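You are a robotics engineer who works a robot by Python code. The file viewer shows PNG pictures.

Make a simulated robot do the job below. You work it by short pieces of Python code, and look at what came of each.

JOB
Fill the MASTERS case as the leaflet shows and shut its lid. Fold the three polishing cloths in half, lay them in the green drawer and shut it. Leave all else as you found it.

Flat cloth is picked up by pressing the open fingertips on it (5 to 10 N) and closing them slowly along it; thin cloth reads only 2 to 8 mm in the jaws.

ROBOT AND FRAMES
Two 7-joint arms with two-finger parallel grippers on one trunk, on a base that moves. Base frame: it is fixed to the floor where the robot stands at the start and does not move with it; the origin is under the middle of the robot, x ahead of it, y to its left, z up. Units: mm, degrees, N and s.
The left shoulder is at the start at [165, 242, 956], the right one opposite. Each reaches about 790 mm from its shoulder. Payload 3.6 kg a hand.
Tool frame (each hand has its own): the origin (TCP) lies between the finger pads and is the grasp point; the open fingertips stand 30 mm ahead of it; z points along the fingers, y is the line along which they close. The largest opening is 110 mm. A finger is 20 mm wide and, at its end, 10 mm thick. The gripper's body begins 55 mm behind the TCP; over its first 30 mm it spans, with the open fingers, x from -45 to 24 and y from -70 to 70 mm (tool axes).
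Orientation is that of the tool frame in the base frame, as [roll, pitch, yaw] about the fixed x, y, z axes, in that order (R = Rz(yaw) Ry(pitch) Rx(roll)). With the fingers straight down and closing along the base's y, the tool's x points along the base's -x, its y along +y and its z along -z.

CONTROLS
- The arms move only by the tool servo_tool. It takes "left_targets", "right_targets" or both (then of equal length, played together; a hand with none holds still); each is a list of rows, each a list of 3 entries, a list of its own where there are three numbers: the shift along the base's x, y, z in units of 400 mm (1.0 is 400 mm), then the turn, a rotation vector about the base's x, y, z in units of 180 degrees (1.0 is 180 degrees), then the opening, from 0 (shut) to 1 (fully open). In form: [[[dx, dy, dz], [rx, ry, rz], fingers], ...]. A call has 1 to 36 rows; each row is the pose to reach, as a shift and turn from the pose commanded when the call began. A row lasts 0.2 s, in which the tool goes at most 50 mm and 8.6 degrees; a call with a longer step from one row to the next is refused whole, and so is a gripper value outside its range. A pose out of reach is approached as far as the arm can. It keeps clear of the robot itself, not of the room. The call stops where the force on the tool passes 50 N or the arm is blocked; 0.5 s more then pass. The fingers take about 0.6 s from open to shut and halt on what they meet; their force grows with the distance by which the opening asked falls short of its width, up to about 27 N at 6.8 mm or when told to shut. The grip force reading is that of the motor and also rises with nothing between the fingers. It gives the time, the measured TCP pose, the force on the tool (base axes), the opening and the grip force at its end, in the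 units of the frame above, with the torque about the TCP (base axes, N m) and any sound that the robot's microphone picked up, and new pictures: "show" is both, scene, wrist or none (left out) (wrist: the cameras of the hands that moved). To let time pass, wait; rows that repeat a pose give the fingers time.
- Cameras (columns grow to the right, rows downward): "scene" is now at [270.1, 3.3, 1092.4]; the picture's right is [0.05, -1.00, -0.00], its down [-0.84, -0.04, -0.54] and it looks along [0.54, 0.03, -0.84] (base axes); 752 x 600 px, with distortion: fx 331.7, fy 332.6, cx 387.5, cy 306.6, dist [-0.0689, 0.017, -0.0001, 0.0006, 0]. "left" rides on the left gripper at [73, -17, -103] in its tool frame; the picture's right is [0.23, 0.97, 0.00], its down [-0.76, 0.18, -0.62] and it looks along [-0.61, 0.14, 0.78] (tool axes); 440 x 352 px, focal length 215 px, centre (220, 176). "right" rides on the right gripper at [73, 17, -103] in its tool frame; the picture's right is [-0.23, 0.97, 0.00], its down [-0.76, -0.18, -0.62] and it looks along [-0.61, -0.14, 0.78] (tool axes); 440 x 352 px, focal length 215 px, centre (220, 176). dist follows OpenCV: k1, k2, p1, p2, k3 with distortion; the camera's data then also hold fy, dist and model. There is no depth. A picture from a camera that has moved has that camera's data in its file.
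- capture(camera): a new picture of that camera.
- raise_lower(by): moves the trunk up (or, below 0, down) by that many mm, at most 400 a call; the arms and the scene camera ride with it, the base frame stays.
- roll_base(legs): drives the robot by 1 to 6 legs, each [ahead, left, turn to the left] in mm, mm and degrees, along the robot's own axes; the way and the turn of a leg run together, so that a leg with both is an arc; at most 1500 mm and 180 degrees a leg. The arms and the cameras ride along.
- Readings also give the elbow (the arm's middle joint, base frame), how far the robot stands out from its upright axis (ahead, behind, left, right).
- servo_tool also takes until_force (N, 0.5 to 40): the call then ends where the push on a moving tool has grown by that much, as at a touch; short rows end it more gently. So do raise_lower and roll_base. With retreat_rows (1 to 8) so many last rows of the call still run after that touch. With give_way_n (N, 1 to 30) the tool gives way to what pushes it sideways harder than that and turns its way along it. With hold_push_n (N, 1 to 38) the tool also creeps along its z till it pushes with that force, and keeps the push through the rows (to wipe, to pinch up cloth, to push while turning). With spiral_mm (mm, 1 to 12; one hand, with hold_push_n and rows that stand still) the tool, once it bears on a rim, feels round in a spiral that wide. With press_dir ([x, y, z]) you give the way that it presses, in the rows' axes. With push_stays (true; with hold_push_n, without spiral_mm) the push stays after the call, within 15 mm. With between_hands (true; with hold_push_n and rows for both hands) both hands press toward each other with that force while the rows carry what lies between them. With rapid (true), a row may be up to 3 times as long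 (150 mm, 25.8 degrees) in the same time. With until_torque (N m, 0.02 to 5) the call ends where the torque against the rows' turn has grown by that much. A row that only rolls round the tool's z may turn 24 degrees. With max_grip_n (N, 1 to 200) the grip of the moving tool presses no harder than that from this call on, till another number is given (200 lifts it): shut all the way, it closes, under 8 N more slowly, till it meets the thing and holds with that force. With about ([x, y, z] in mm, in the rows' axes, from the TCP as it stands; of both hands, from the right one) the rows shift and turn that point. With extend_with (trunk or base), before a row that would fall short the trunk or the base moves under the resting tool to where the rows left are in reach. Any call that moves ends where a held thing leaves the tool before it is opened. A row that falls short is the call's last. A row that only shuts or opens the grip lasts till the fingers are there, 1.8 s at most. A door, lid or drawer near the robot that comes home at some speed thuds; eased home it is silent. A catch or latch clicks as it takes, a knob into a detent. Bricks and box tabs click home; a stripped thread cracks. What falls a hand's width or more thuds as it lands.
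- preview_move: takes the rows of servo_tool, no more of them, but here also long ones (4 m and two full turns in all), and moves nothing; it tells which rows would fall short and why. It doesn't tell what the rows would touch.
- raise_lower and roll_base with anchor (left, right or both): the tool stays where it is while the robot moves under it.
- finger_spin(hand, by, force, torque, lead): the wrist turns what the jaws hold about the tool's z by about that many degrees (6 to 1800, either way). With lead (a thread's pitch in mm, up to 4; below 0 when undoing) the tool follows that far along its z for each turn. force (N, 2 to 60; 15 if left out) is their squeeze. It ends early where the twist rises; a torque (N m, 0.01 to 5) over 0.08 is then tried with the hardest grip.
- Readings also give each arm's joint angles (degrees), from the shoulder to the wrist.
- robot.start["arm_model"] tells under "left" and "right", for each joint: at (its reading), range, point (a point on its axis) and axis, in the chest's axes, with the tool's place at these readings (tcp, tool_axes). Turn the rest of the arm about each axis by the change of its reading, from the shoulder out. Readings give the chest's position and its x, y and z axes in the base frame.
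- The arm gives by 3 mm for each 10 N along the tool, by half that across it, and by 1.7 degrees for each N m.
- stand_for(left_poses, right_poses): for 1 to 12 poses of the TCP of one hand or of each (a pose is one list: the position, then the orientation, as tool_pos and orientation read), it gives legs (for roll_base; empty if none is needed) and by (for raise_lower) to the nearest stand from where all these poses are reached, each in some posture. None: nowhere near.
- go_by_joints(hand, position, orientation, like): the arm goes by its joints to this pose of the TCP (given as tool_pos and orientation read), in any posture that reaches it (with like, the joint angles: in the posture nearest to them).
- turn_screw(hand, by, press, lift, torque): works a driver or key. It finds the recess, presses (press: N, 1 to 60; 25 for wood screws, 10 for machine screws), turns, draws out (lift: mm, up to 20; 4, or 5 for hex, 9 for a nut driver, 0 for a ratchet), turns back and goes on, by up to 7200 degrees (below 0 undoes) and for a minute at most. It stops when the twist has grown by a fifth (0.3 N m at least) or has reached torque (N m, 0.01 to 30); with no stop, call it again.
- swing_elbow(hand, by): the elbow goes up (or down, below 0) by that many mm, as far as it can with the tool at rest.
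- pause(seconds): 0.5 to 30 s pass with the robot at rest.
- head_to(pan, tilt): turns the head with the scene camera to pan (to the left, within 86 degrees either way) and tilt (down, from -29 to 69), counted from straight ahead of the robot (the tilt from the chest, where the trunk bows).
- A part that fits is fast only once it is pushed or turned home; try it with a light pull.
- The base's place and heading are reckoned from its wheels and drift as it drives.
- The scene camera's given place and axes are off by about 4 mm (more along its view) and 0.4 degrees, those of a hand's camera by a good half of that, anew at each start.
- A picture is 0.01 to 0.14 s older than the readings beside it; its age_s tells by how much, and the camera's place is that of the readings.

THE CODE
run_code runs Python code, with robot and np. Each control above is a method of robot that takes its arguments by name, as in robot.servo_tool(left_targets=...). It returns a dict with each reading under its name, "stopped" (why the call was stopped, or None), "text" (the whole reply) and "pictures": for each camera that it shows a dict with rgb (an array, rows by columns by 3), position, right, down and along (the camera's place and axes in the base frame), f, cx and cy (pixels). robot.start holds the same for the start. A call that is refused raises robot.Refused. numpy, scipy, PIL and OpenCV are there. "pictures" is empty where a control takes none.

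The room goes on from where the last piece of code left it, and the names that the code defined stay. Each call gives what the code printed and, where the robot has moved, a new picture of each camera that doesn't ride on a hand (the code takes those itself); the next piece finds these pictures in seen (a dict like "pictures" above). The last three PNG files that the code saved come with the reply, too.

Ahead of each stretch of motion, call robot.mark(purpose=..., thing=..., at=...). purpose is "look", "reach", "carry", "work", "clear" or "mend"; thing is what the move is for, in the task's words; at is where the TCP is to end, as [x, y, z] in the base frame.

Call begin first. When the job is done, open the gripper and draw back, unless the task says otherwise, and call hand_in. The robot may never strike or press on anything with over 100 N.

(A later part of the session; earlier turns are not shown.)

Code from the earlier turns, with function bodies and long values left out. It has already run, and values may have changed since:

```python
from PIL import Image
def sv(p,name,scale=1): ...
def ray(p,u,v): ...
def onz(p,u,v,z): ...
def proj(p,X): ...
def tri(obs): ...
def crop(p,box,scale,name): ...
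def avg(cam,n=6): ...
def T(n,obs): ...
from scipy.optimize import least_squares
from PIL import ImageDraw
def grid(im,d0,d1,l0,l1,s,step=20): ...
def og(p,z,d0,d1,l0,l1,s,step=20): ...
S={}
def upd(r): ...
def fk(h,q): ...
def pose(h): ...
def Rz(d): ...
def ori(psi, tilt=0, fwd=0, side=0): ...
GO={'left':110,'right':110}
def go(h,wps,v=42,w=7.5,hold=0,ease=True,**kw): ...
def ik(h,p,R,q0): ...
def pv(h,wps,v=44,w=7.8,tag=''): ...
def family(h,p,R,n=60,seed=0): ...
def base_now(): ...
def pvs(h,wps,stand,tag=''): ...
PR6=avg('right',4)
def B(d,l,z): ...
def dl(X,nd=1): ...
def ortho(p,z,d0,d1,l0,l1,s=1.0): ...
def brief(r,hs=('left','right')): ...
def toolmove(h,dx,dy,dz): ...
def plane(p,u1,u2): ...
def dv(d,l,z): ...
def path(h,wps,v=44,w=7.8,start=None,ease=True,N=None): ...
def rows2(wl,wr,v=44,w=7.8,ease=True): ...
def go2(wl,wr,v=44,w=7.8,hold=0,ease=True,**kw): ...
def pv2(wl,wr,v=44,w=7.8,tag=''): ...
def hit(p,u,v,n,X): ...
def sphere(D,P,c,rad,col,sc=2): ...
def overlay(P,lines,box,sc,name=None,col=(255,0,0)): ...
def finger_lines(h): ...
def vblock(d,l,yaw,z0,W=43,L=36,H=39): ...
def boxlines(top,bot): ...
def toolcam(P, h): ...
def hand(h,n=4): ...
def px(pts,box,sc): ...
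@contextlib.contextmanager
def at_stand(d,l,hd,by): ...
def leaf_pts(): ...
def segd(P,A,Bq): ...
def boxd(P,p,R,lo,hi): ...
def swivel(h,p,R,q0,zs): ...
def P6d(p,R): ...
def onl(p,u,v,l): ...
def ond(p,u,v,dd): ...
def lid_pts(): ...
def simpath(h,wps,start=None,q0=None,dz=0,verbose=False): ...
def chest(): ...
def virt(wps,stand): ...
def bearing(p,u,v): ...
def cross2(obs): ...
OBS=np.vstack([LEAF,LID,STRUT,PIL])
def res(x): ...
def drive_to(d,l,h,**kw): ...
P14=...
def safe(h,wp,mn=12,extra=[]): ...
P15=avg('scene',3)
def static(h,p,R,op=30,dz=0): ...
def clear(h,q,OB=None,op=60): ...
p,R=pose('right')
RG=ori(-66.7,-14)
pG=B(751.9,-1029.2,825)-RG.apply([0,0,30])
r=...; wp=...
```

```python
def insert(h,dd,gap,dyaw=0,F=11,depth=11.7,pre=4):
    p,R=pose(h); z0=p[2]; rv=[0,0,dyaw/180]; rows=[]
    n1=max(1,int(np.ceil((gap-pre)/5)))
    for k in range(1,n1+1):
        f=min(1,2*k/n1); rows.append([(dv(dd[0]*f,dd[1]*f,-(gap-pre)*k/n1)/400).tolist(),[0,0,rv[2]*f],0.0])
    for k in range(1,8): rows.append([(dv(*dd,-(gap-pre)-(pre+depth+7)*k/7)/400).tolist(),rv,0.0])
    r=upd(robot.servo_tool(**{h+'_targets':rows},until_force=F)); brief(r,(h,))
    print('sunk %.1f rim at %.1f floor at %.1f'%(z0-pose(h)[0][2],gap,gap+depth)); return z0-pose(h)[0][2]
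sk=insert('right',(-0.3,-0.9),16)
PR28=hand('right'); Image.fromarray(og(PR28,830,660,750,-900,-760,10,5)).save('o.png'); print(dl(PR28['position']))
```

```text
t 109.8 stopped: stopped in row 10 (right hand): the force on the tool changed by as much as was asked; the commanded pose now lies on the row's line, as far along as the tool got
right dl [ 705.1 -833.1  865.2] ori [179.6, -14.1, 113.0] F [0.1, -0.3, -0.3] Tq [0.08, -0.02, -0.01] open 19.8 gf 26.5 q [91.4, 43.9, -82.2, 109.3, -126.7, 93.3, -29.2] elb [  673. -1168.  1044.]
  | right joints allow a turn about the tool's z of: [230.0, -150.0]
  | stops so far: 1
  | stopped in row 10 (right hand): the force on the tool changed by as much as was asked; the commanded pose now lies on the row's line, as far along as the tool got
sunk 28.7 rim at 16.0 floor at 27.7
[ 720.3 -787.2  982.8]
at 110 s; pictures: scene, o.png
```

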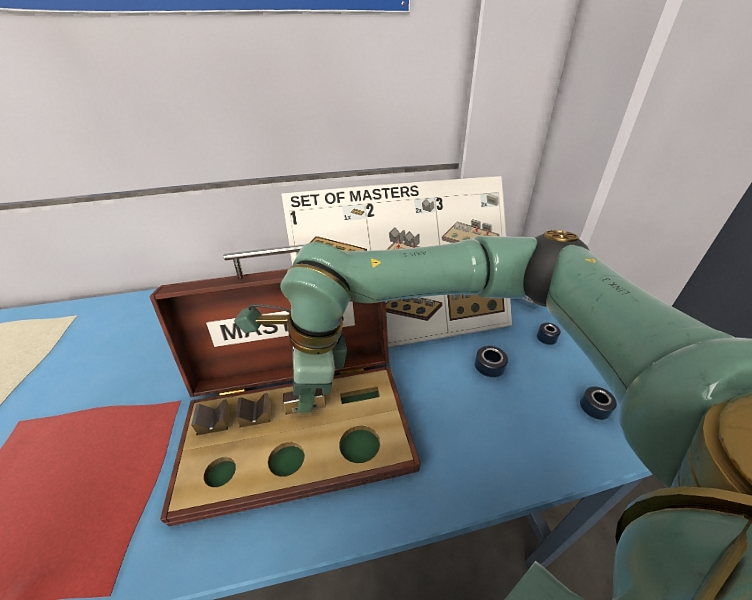

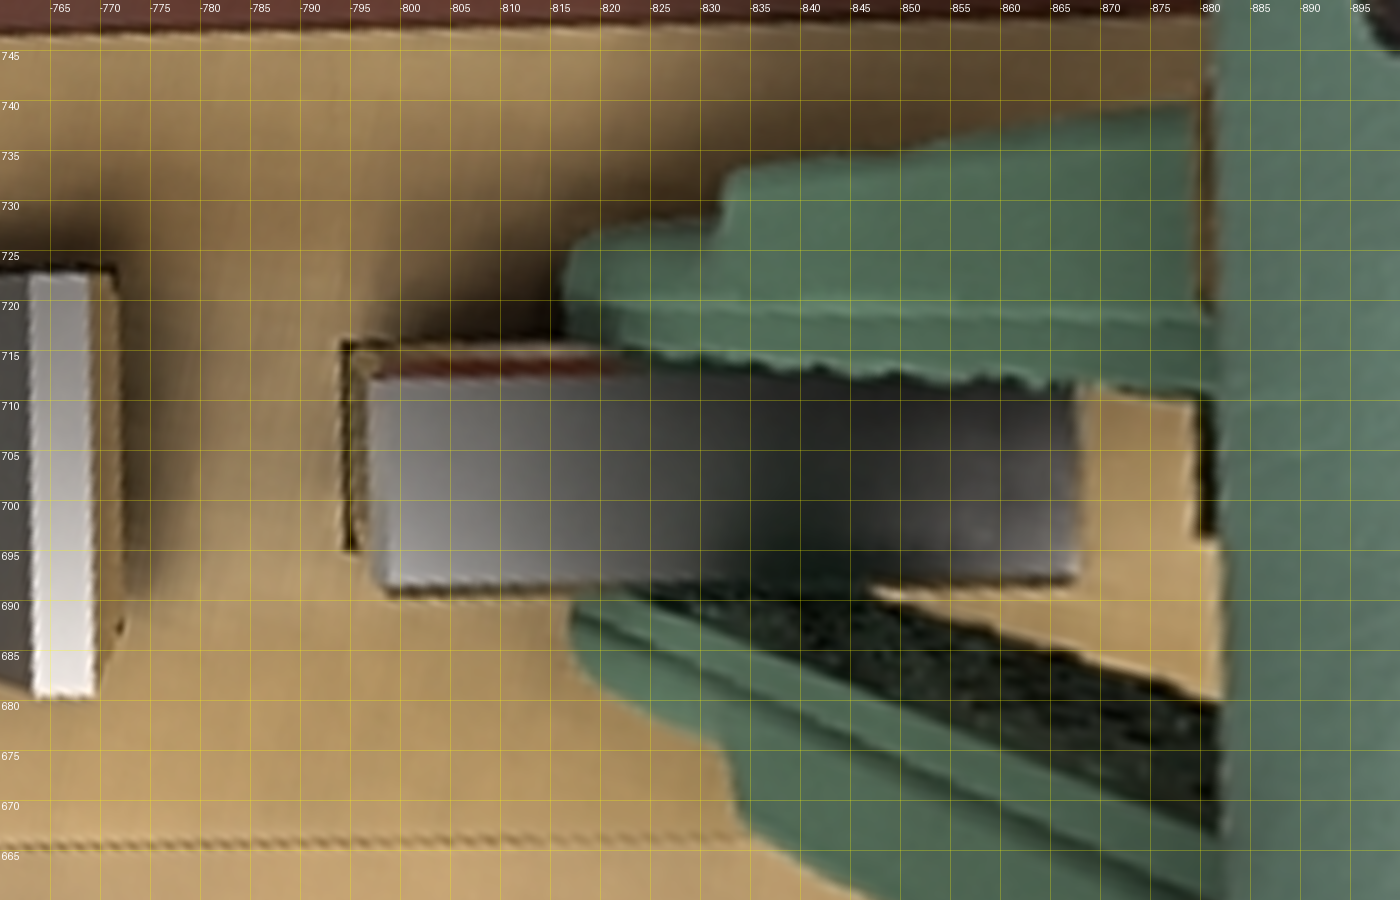

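```python
RG=ori(-144.5,-11); pG=B(895,-1320,825)-RG.apply([0,0,30])
p,R=pose('right'); GO['right']=30
wp=[(p+dv(-1,0,38),R,30),(B(682,-930,925),ori(-95,-12),34),(B(700,-1120,925),ori(-112,-11),38),(B(810,-1325,915),ori(-135,-11),40),(pG+dv(-3,-3,45),RG,40)]
if safe('right',wp,mn=8,extra=[(pG,RG,36)]):
    robot.mark(purpose='reach',thing='gauge block',at=pG.round().tolist())
    rows=[[[0,0,0],[0,0,0],30/110]]+path('right',wp)
    r=upd(robot.servo_tool(right_targets=rows)); GO['right']=40; brief(r,('right',))
    PR29=hand('right'); sv(PR29,'right.png',3); print(dl(PR29['position']))
    Image.fromarray(og(PR29,845,850,945,-1370,-1270,10,5)).save('o.png')
```

```text
clearance: 1:25b 2:30b 3:39b 4:42b 5:43b 6:67c 7:74c 8:97c 9:104f 10:92f 11:78f 12:75f 13:81f 14:61c 15:43c 16:32b 17:24b
clearance: 1:25b 2:30b 3:39b 4:42b 5:43b 6:67c 7:74c 8:97c 9:104f 10:92f 11:78f 12:75f 13:81f 14:61c 15:43c 16:32b 17:24b
 17 rows (every 1): every row is in reach
safe 24
t 114.5 stopped: None
right dl [  886.9 -1325.9   898.7] ori [-179.5, -10.9, 57.3] F [0.2, -0.2, 0.3] Tq [0.02, 0.02, 0.0] open 38.8 gf 0.0 q [88.7, 81.5, -72.6, 60.3, -117.1, 98.6, -62.4] elb [  568. -1336.  1082.]
  | right joints allow a turn about the tool's z of: [230.0, -110.0]
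  | stops so far: 1
[  939.5 -1309.3  1013.3]
at 114 s; pictures: scene, right.png, o.png
```

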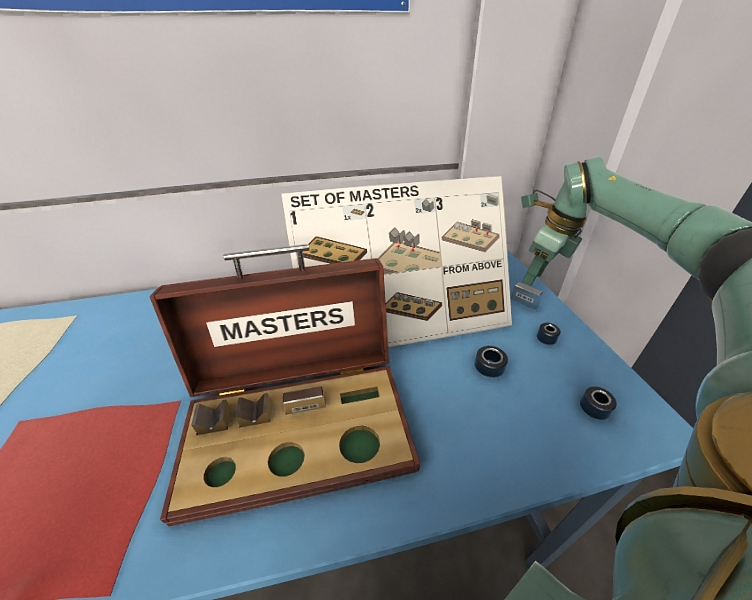

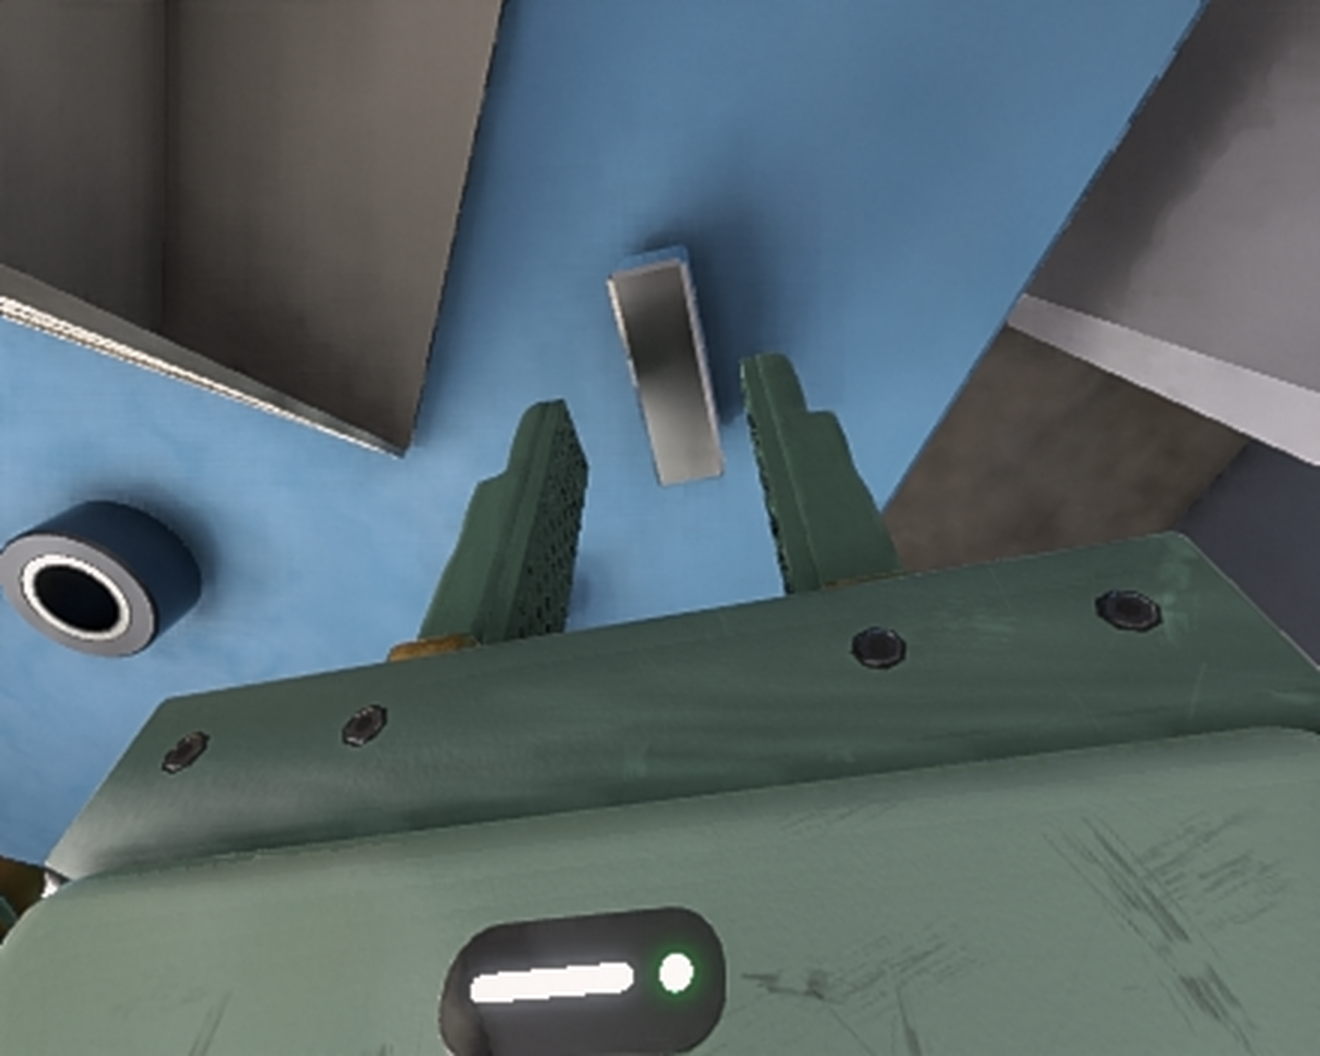

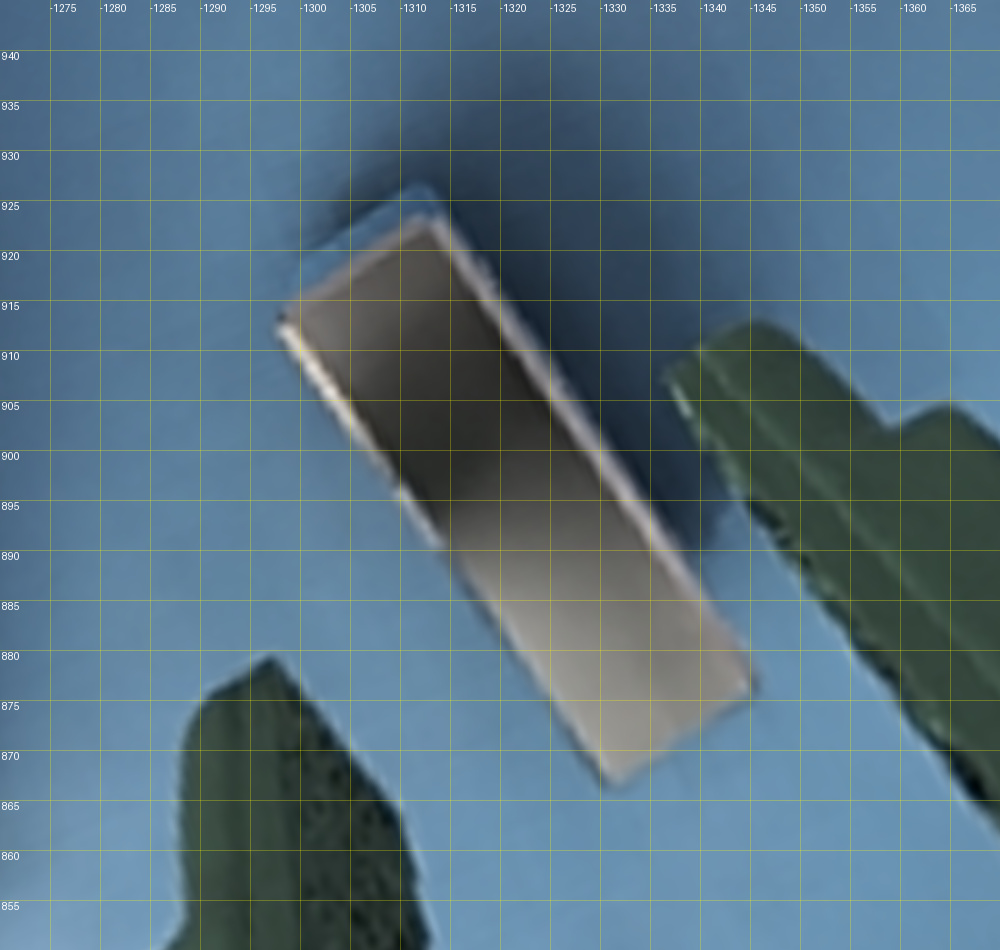

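```python
RG=ori(-145.1,-11); pG=B(894.8,-1321.9,825)-RG.apply([0,0,30])
r=go('right',[(pG+dv(0,0,10),RG,33),(pG,RG,32),(pG,RG,0)],v=20)
if r['stopped'] is None and 16<S['right_opening']<24:
    Rp=ori(-89,-11); pP=B(707,-910,864)-Rp.apply([0,0,30])
    wp=[(pG+dv(-15,-8,48),RG,0),(B(800,-1320,920),ori(-135,-11),0),(B(700,-1120,920),ori(-108,-11),0),(B(680,-975,908),Rp,0),(pP,Rp,0)]
    if safe('right',wp,mn=8,extra=[(pP+dv(0,0,-27),Rp,0)]):
        robot.mark(purpose='carry',thing='gauge block',at=(pP+dv(0,0,-27)).round().tolist())
        r=go('right',wp)
        PR30=hand('right'); sv(PR30,'right.png',3); print(dl(PR30['position']))
        Image.fromarray(og(PR30,830,660,750,-985,-845,10,5)).save('o.png')
```

```text
t 116.1 stopped: None
right dl [  890.7 -1325.1   854.9] ori [180.0, -11.3, 56.8] F [-0.2, 0.8, 1.1] Tq [0.0, 0.13, -0.02] open 19.8 gf 27.1 q [82.0, 80.2, -73.1, 58.8, -110.7, 88.8, -59.0] elb [  572. -1333.  1071.]
  | right joints allow a turn about the tool's z of: [230.0, -110.0]
  | stops so far: 1
clearance: 1:39b 2:52c 3:68c 4:84f 5:84f 6:96f 7:108f 8:119f 9:92c 10:74c 11:65b 12:41b 13:22b 14:19b 15:16b
clearance: 1:39b 2:52c 3:68c 4:84f 5:84f 6:96f 7:108f 8:119f 9:92c 10:74c 11:65b 12:41b 13:22b 14:19b 15:16b
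 15 rows (every 1): every row is in reach
safe 16
t 119.7 stopped: None
right dl [ 706.8 -915.9  893. ] ori [179.9, -10.7, 112.9] F [0.2, -0.3, -3.5] Tq [0.03, 0.03, 0.01] open 19.8 gf 27.3 q [94.3, 57.4, -80.7, 117.6, -123.5, 99.6, -36.9] elb [  651. -1235.  1065.]
  | right joints allow a turn about the tool's z of: [240.0, -140.0]
  | stops so far: 1
[ 722.2 -863.4 1007.7]
at 120 s; pictures: scene, right.png, o.png
```

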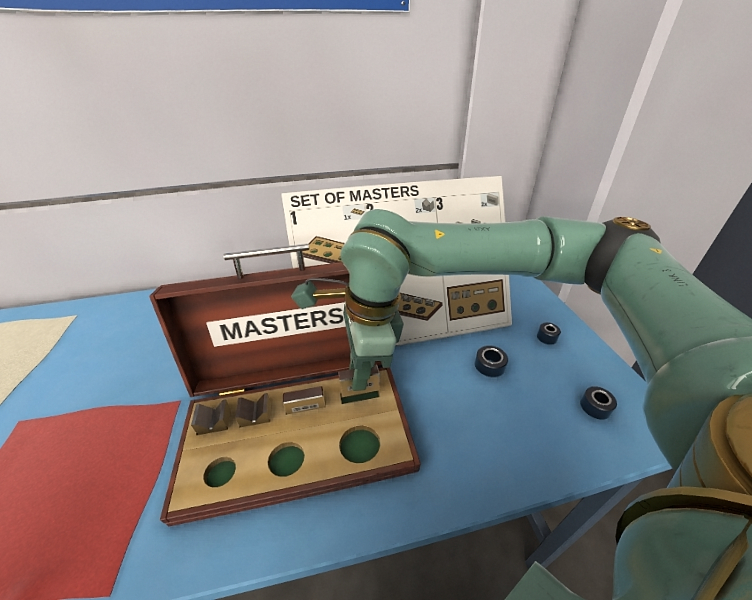

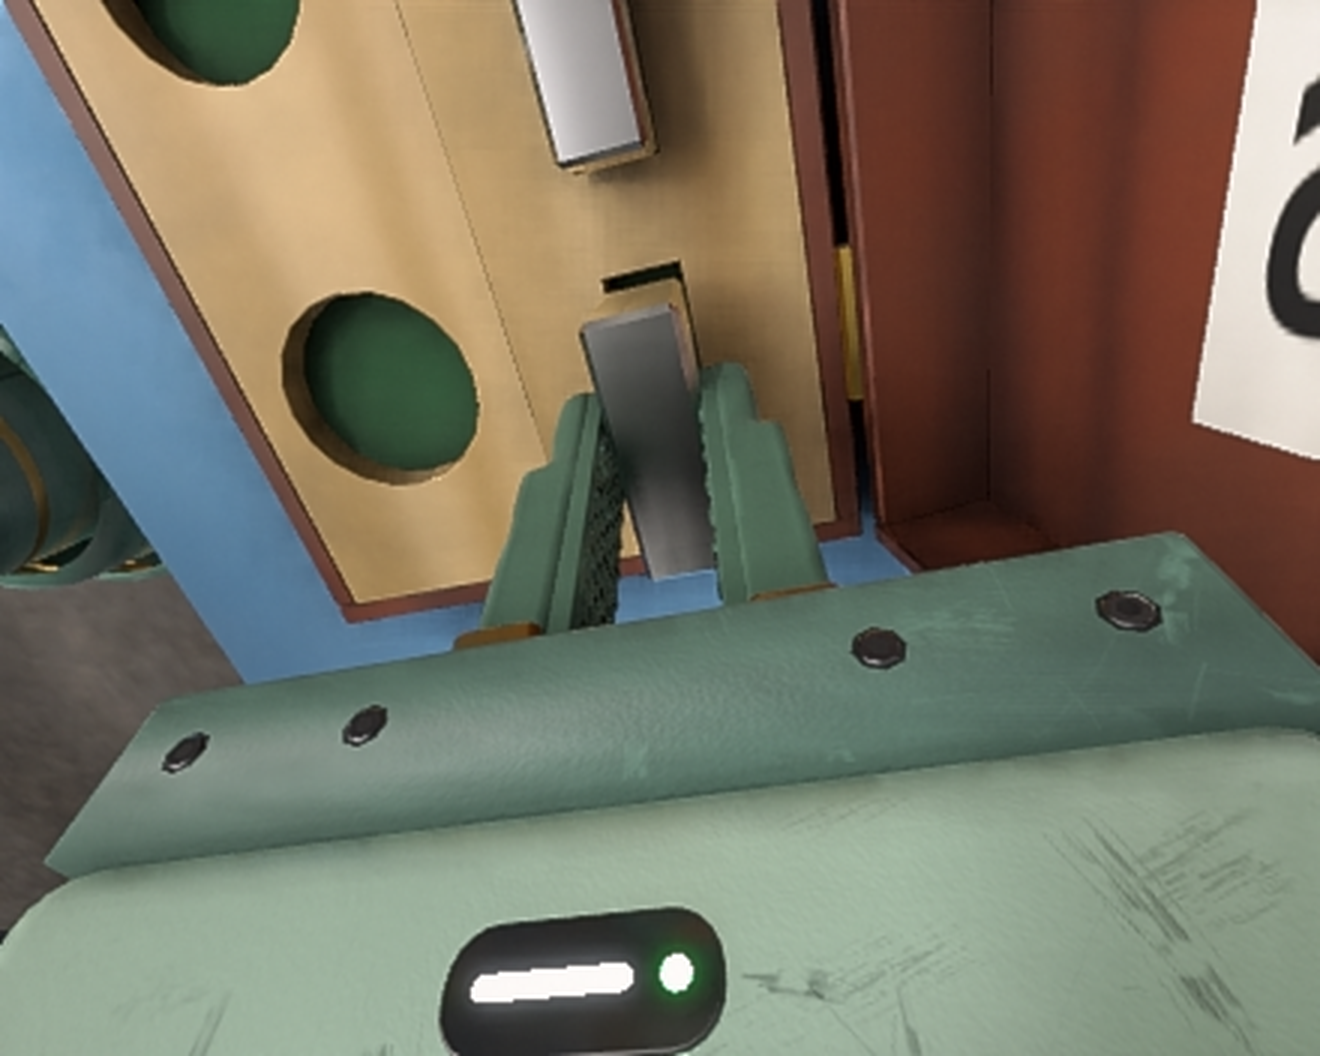

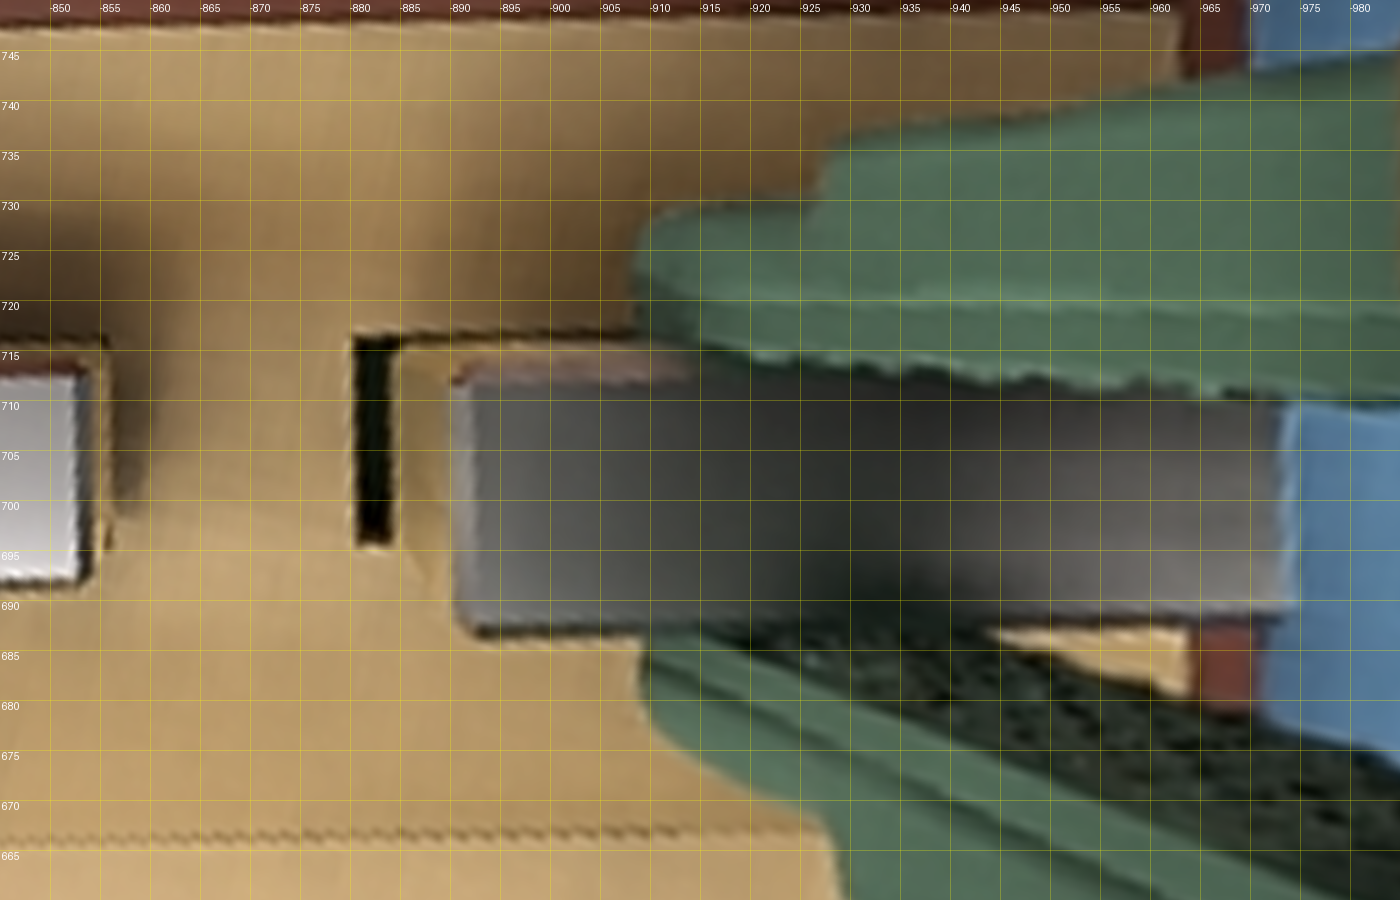

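```python
sk=insert('right',(-0.25,1.3),14)
PR31=hand('right'); Image.fromarray(og(PR31,830,570,750,-985,-760,6,5)).save('o.png'); print(dl(PR31['position']))
```

```text
t 122.3 stopped: stopped in row 9 (right hand): the force on the tool changed by as much as was asked; the commanded pose now lies on the row's line, as far along as the tool got
right dl [ 707.2 -913.8  866.6] ori [179.7, -10.8, 113.0] F [-1.9, 0.6, -0.8] Tq [0.04, -0.02, 0.01] open 19.8 gf 27.6 q [90.9, 57.0, -81.6, 117.1, -125.5, 96.0, -35.6] elb [  650. -1233.  1053.]
  | right joints allow a turn about the tool's z of: [230.0, -140.0]
  | stops so far: 1
  | stopped in row 9 (right hand): the force on the tool changed by as much as was asked; the commanded pose now lies on the row's line, as far along as the tool got
sunk 26.4 rim at 14.0 floor at 25.7
[ 722.1 -861.5  981.6]
at 122 s; pictures: scene, o.png
```

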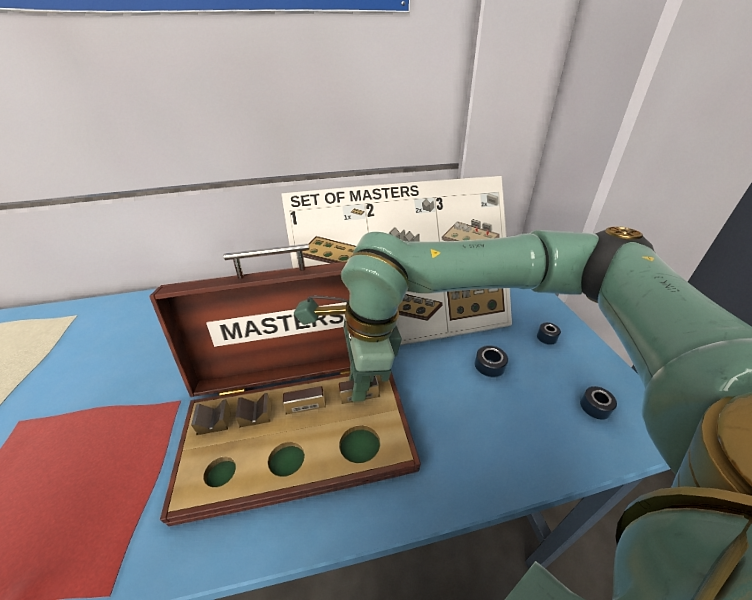

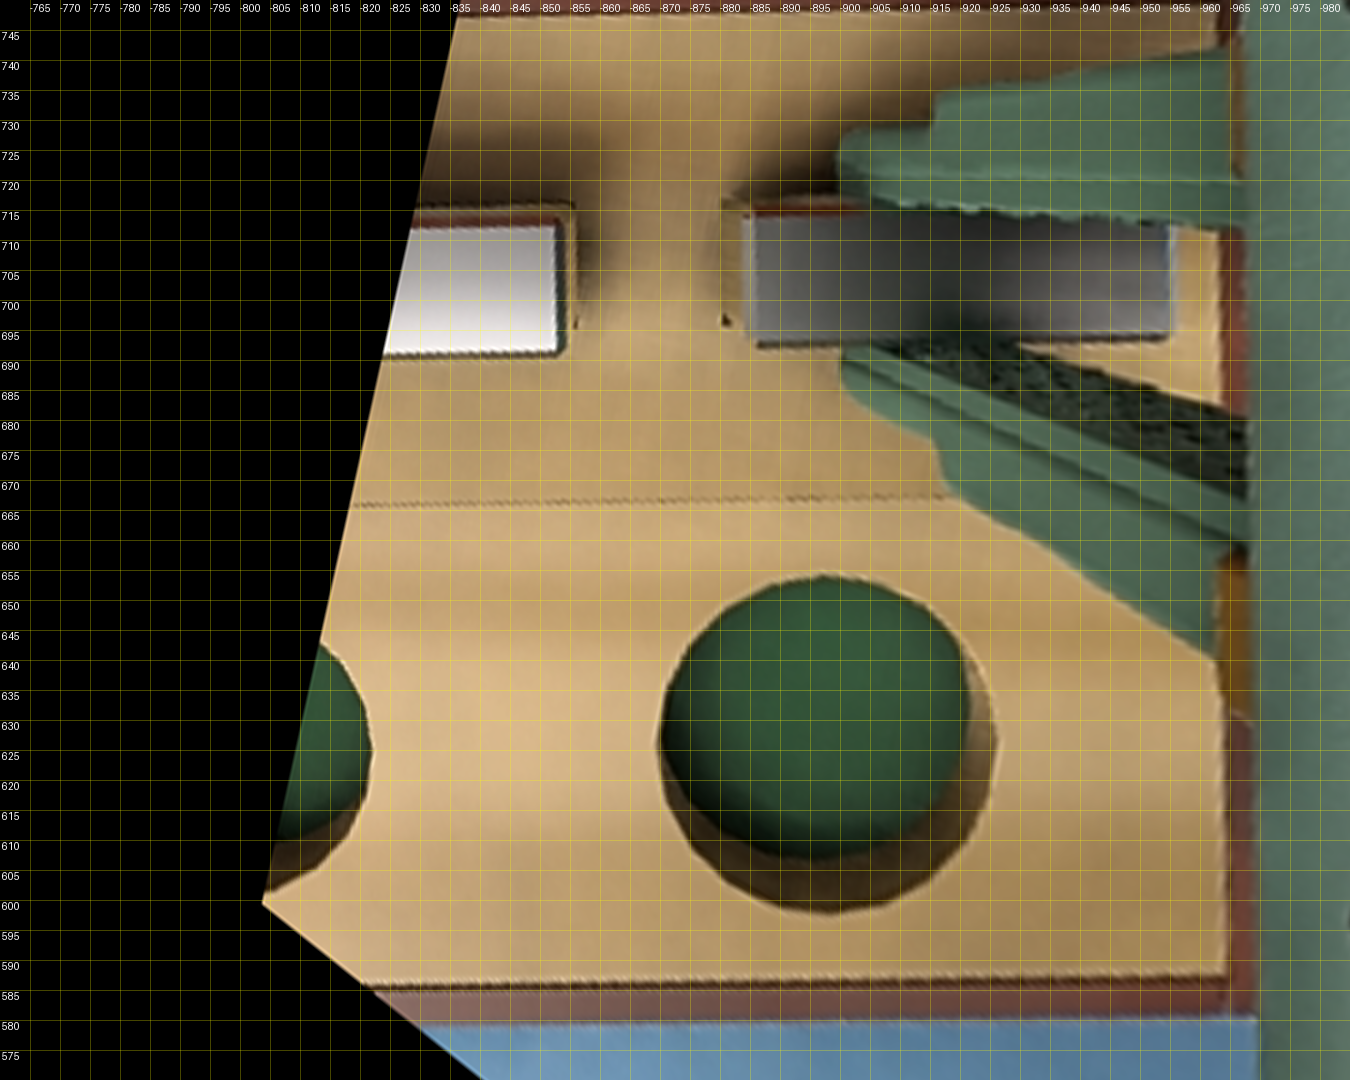

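```python
from scipy.ndimage import map_coordinates, gaussian_filter1d
def circfit(P,z,c,r,ang=(0,360),w=2.5,sign=0,fixr=None,show=None,it=3):
    c=np.array(c,float); G=P['rgb'].astype(float)
    for k in range(it):
        th=np.radians(np.linspace(ang[0],ang[1],90)); rr=np.arange(-w,w+.01,.1); pts=[];wt=[]
        for t in th:
            u=np.array([np.cos(t),np.sin(t)]); X=np.array([B(*(c+u*(r+x)),z) for x in rr]); uv=proj(P,X)-.5
            if uv.min()<1 or uv[:,0].max()>G.shape[1]-2 or uv[:,1].max()>G.shape[0]-2: continue
            v=np.stack([map_coordinates(G[...,j],[uv[:,1],uv[:,0]],order=1) for j in range(3)],1)
            g=gaussian_filter1d(v,3,axis=0,order=1,mode='nearest'); m=np.linalg.norm(g,axis=1)
            if sign: m=m*(sign*g.sum(1)>0)
            i=m.argmax()
            if 0<i<len(rr)-1: pts.append(c+u*(r+rr[i])); wt.append(m[i])
        pts=np.array(pts)
        s=least_squares(lambda x:np.linalg.norm(pts-x[:2],axis=1)-(fixr or x[2])+0*x[2],[*c,r],loss='cauchy',f_scale=.2)
        c=s.x[:2]; r=fixr or s.x[2]; w=max(1.2,w*.7)
    print('circle',c.round(2),'dia %.2f'%(2*r),'inliers %d/%d'%((abs(s.fun)<.35).sum(),len(pts)))
    return c,r,pts
def showc(P,z,cs,box,s,name='o.png'):
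    d0,d1,l0,l1=box; I=Image.fromarray(og(P,z,d0,d1,l0,l1,s,5)); D=ImageDraw.Draw(I)
    for c,r,pts in cs:
        x,y=(l1-c[1])*s,(d1-c[0])*s; D.ellipse([x-r*s,y-r*s,x+r*s,y+r*s],outline=(255,0,0))
        for q in pts: x,y=(l1-q[1])*s,(d1-q[0])*s; D.ellipse([x-1,y-1,x+1,y+1],fill=(0,255,255))
    I.save(name)
P16=avg('scene',3)
for n,uv in[('S',(550,330.5)),('M',(601,398)),('L',(492.5,356.5))]: print(n,dl(onz(P16,*uv,832)))
RG=ori(-70); pG=B(779,-1305,851)
p,R=pose('right'); GO['right']=30
wp=[(p+dv(-1,0,38),R,30),(B(685,-985,922),ori(-85,-8),36),(B(720,-1180,920),ori(-75,-3),50),(pG+dv(0,0,42),RG,56)]
if safe('right',wp,mn=8,extra=[(pG,RG,52)]):
    robot.mark(purpose='reach',thing='small ring',at=pG.round().tolist())
    rows=[[[0,0,0],[0,0,0],30/110]]+path('right',wp)
    r=upd(robot.servo_tool(right_targets=rows)); GO['right']=56; brief(r,('right',))
    PR32=hand('right'); sv(PR32,'right.png',3); print(dl(PR32['position']))
    showc(PR32,833,[],(740,820,-1350,-1260),10)
```

```text
S [  759.4 -1299.2   832. ]
M [  599.3 -1285.1   832. ]
L [  722.9 -1157.    832. ]
clearance: 1:22b 2:19b 3:33b 4:46b 5:70b 6:90c 7:103f 8:90f 9:75f 10:57f 11:48f 12:40f 13:37f
clearance: 1:22b 2:19b 3:33b 4:46b 5:70b 6:90c 7:103f 8:90f 9:75f 10:57f 11:48f 12:40f 13:37f
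 13 rows (every 1): every row is in reach
safe 19
t 126.0 stopped: None
right dl [  778.2 -1306.4   893.1] ori [-179.9, -0.1, 132.2] F [-0.1, 0.1, 0.2] Tq [0.0, -0.01, 0.0] open 56.6 gf 0.0 q [93.1, 97.0, -82.4, 92.2, -122.0, 105.4, -123.2] elb [  498. -1379.  1098.]
  | right joints allow a turn about the tool's z of: [290.0, -50.0]
  | stops so far: 1
[  769.1 -1232.7   995.9]
at 126 s; pictures: scene, right.png, o.png
```

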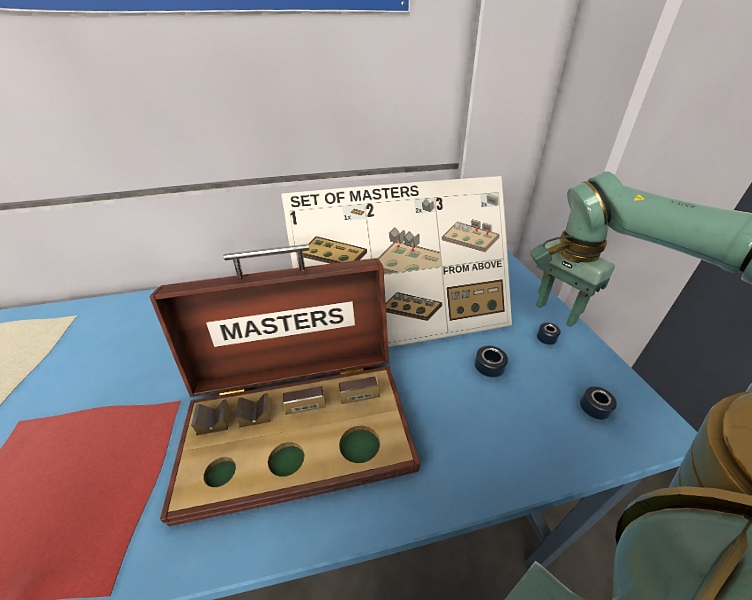

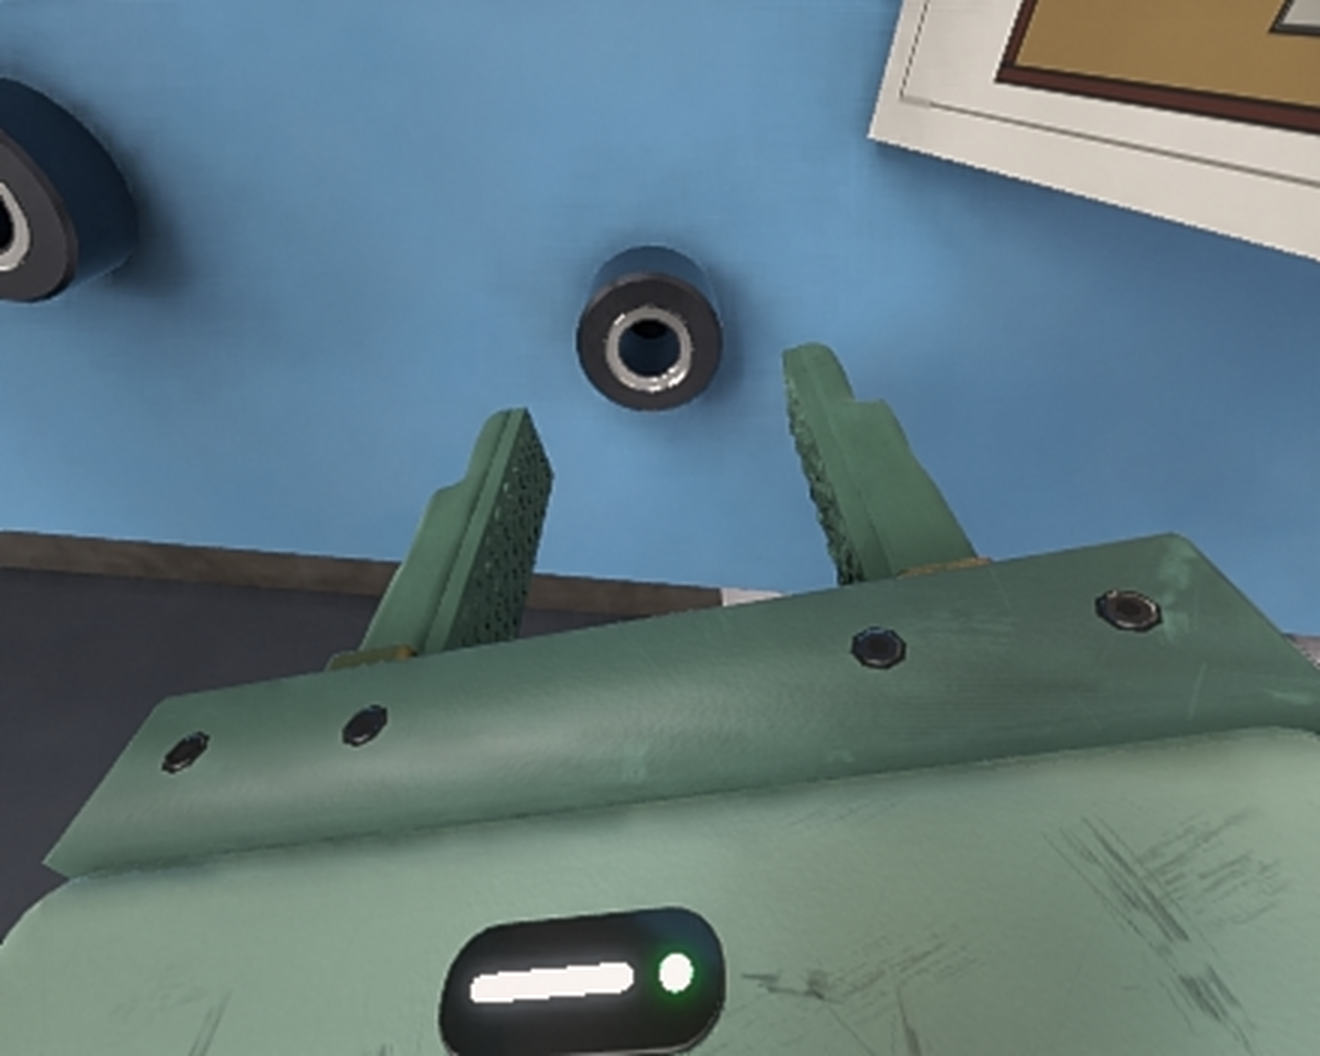

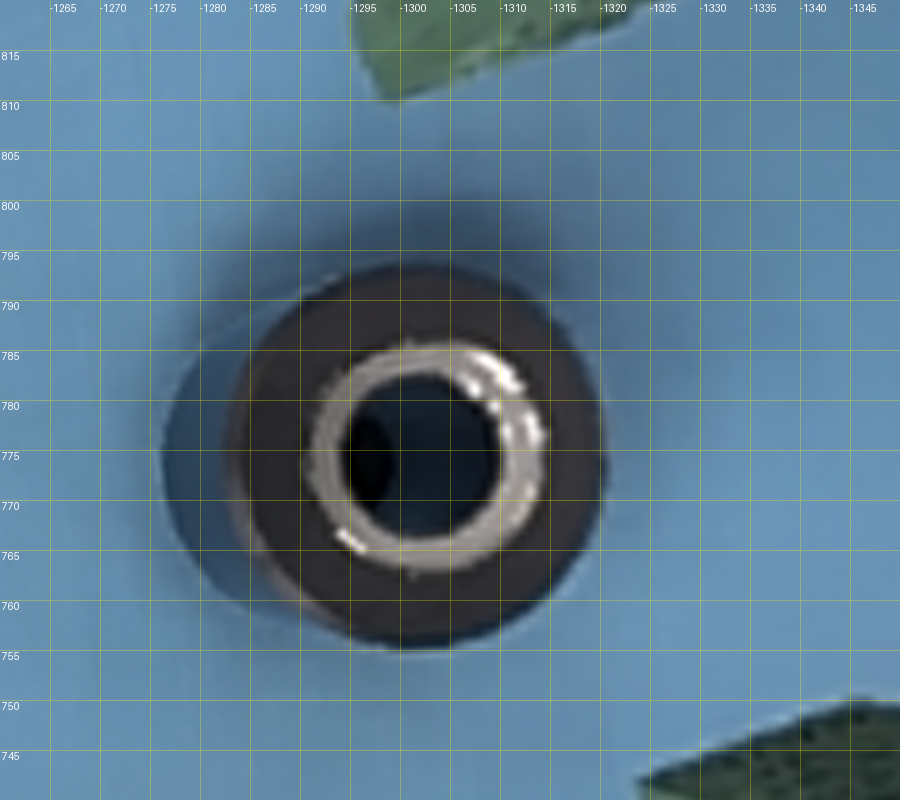

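```python
pG=B(774.7,-1302.3,850.7)
r=go('right',[(pG+dv(0,0,14),RG,52),(pG,RG,50),(pG,RG,0)],v=20)
if r['stopped'] is None and 35<S['right_opening']<43:
    Rp=ori(-45); pP=B(623,-709,889)
    wp=[(pG+dv(-8,6,50),RG,0),(B(700,-1100,925),ori(-60),0),(B(635,-830,912),Rp,0),(pP,Rp,0)]
    if safe('right',wp,mn=8,extra=[(pP+dv(0,0,-27),Rp,0)]):
        robot.mark(purpose='carry',thing='small ring',at=(pP+dv(0,0,-27)).round().tolist())
        r=go('right',wp)
        PR33=hand('right'); sv(PR33,'right.png',3); print(dl(PR33['position']))
        showc(PR33,830,[],(580,690,-780,-660),10)
```

```text
t 128.0 stopped: None
right dl [  775.2 -1301.6   850.3] ori [-180.0, 0.2, 131.8] F [-0.2, -0.3, 0.5] Tq [0.02, 0.08, 0.0] open 39.5 gf 27.2 q [90.0, 96.5, -87.2, 93.1, -117.7, 94.6, -116.5] elb [  501. -1378.  1095.]
  | right joints allow a turn about the tool's z of: [290.0, -50.0]
  | stops so far: 1
clearance: 1:58b 2:80b 3:88b 4:102b 5:113f 6:102b 7:72b 8:57b 9:47b 10:65b 11:76b 12:85b 13:94b 14:97e 15:80e 16:75e 17:73e
clearance: 1:58b 2:80b 3:88b 4:102b 5:113f 6:102b 7:72b 8:57b 9:47b 10:65b 11:76b 12:85b 13:94b 14:93b! 15:91b! 16:90b! 17:91b!
 17 rows (every 1): every row is in reach
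safe 47
t 132.0 stopped: None
right dl [ 623.2 -708.5  888.9] ori [-179.9, -0.4, 157.3] F [0.2, -0.1, -1.8] Tq [0.03, 0.04, 0.0] open 39.5 gf 27.2 q [97.2, 12.1, -84.4, 92.6, -134.5, 115.6, -68.8] elb [ 670. -995. 1060.]
  | right joints allow a turn about the tool's z of: [260.0, -110.0]
  | stops so far: 1
[ 583.9 -646.3  992.3]
at 132 s; pictures: scene, right.png, o.png
```

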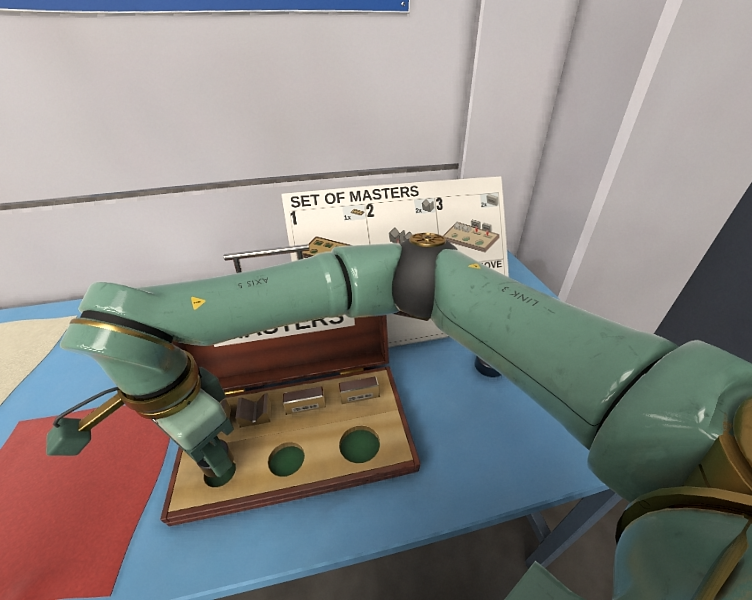

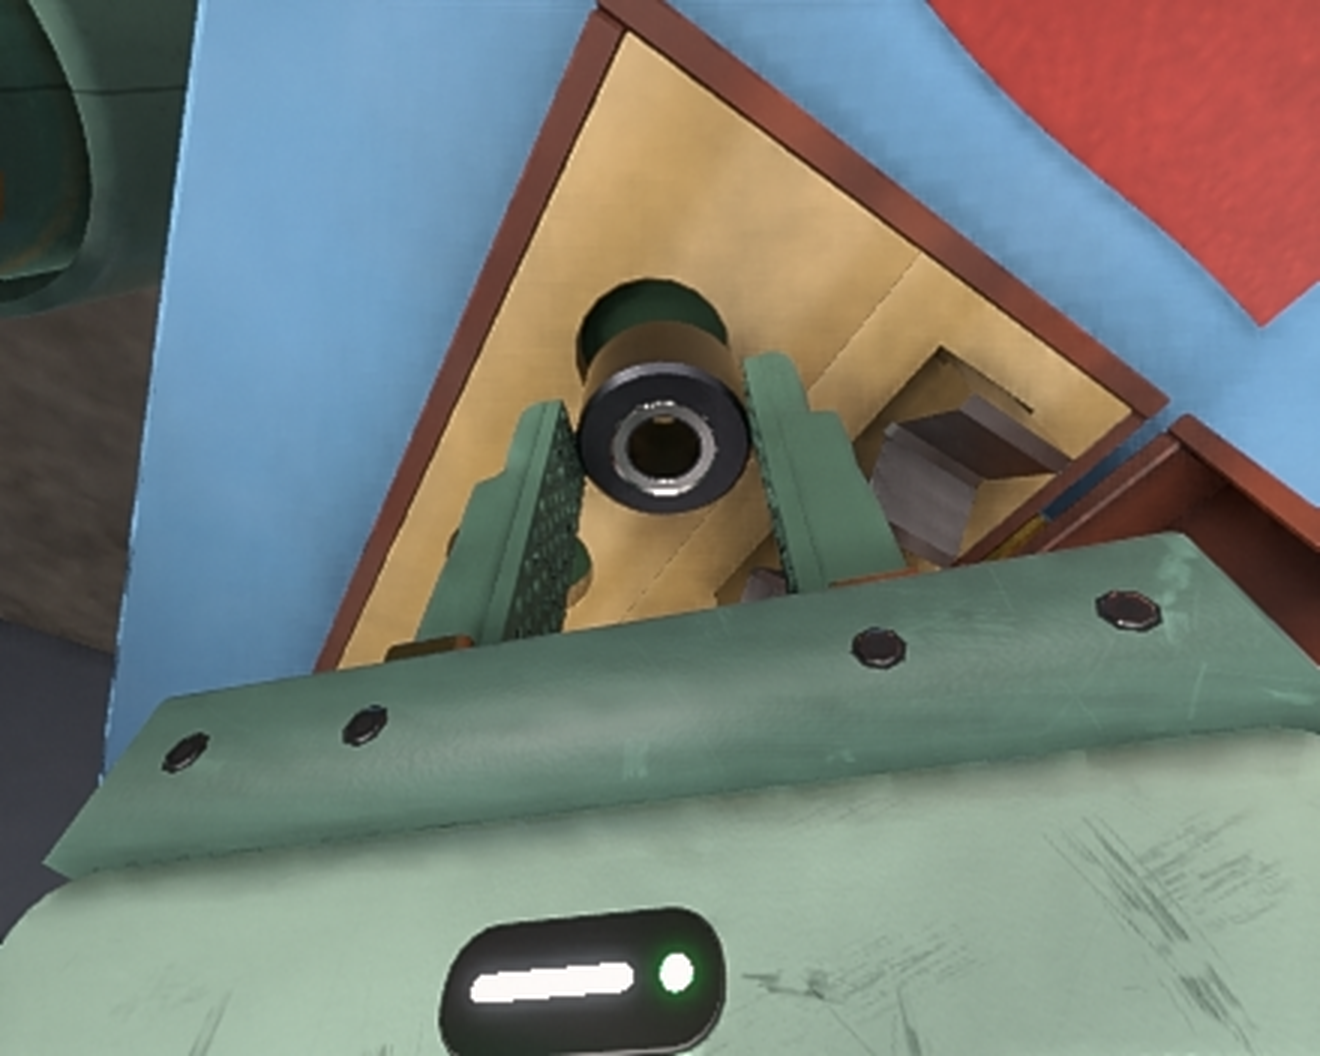

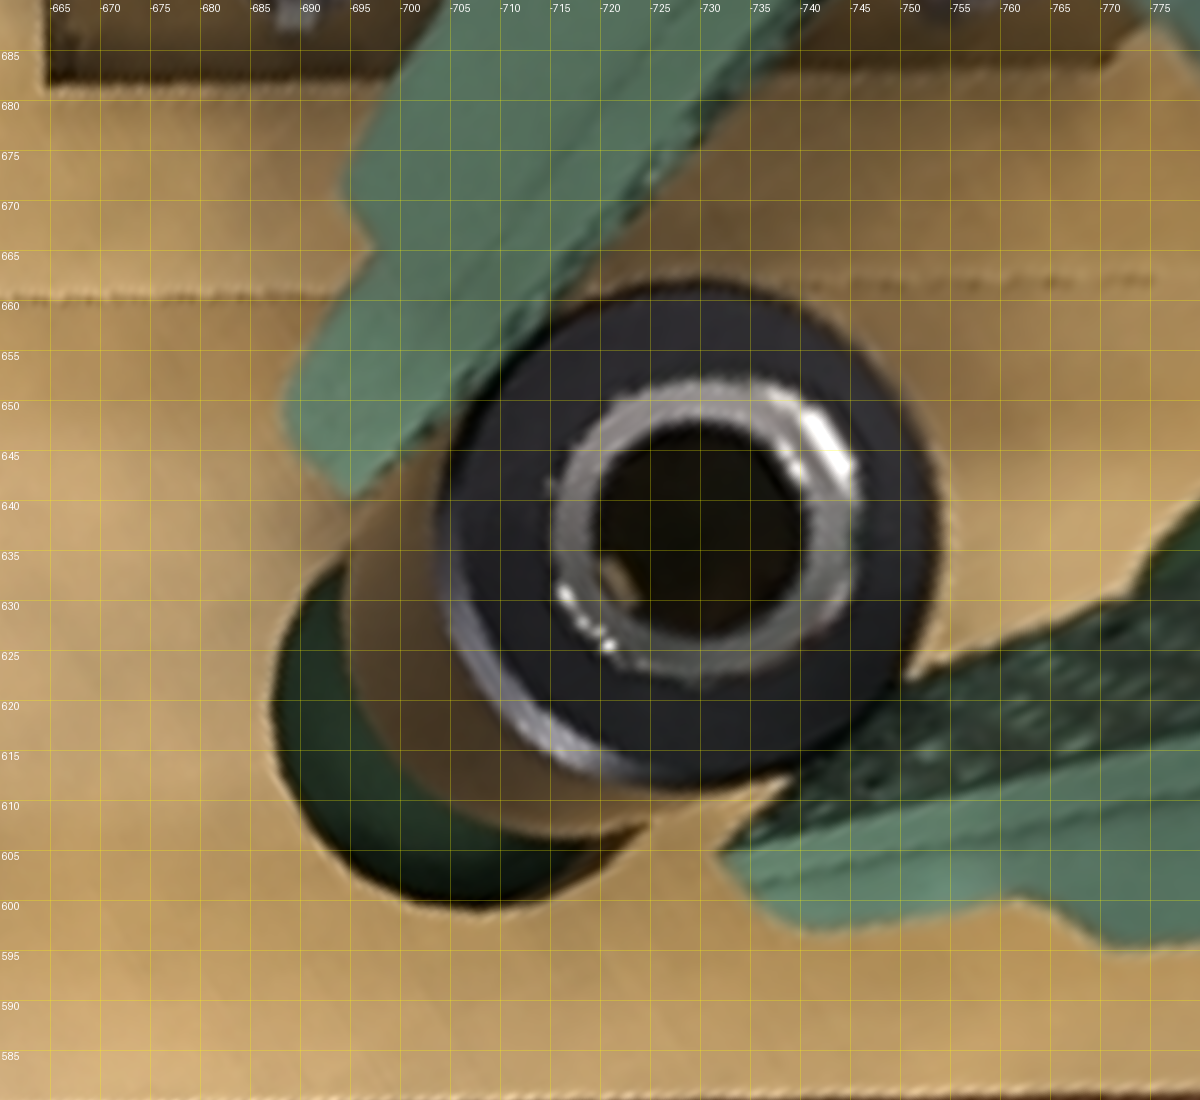

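```python
cp=circfit(PR33,830,(619.7,-707.7),20.6,(50,232))
ct=circfit(PR33,830,(636.5,-729),25.5,(-105,20))
cb=circfit(PR33,830,(628.5,-716.5),22.3,(85,195))
showc(PR33,830,[cp,ct,cb],(580,690,-780,-660),10)
def ringoff(P,cp,ct,cb,Dp,Dr,h=23.2):
    cam=dl(P['position'],2); H=cam[2]-830
    sp=Dp/(2*cp[1]); pk=cam[:2]+sp*(cp[0]-cam[:2]); zp=cam[2]-sp*H
    st=Dr/(2*ct[1]); top=cam[:2]+st*(ct[0]-cam[:2]); zt=cam[2]-st*H
    sb=Dr/(2*cb[1]); bot=cam[:2]+sb*(cb[0]-cam[:2]); zb=cam[2]-sb*H
    print('pocket',pk.round(2),zp.round(1),'top',top.round(2),zt.round(1),'bottom',bot.round(2),zb.round(1),'tcp',dl(P['tp']))
ringoff(PR33,cp,ct,cb,41.2,39.2)
```

```text
circle [ 619.32 -707.6 ] dia 40.90 inliers 90/90
circle [ 636.47 -728.56] dia 51.34 inliers 76/90
circle [ 628.32 -716.31] dia 44.25 inliers 90/90
pocket [ 619.58 -708.05] 828.8 top [ 624.05 -709.1 ] 868.4 bottom [ 623.25 -708.31] 848.5 tcp [ 623.2 -708.5  888.9]
at 132 s; pictures: o.png
```

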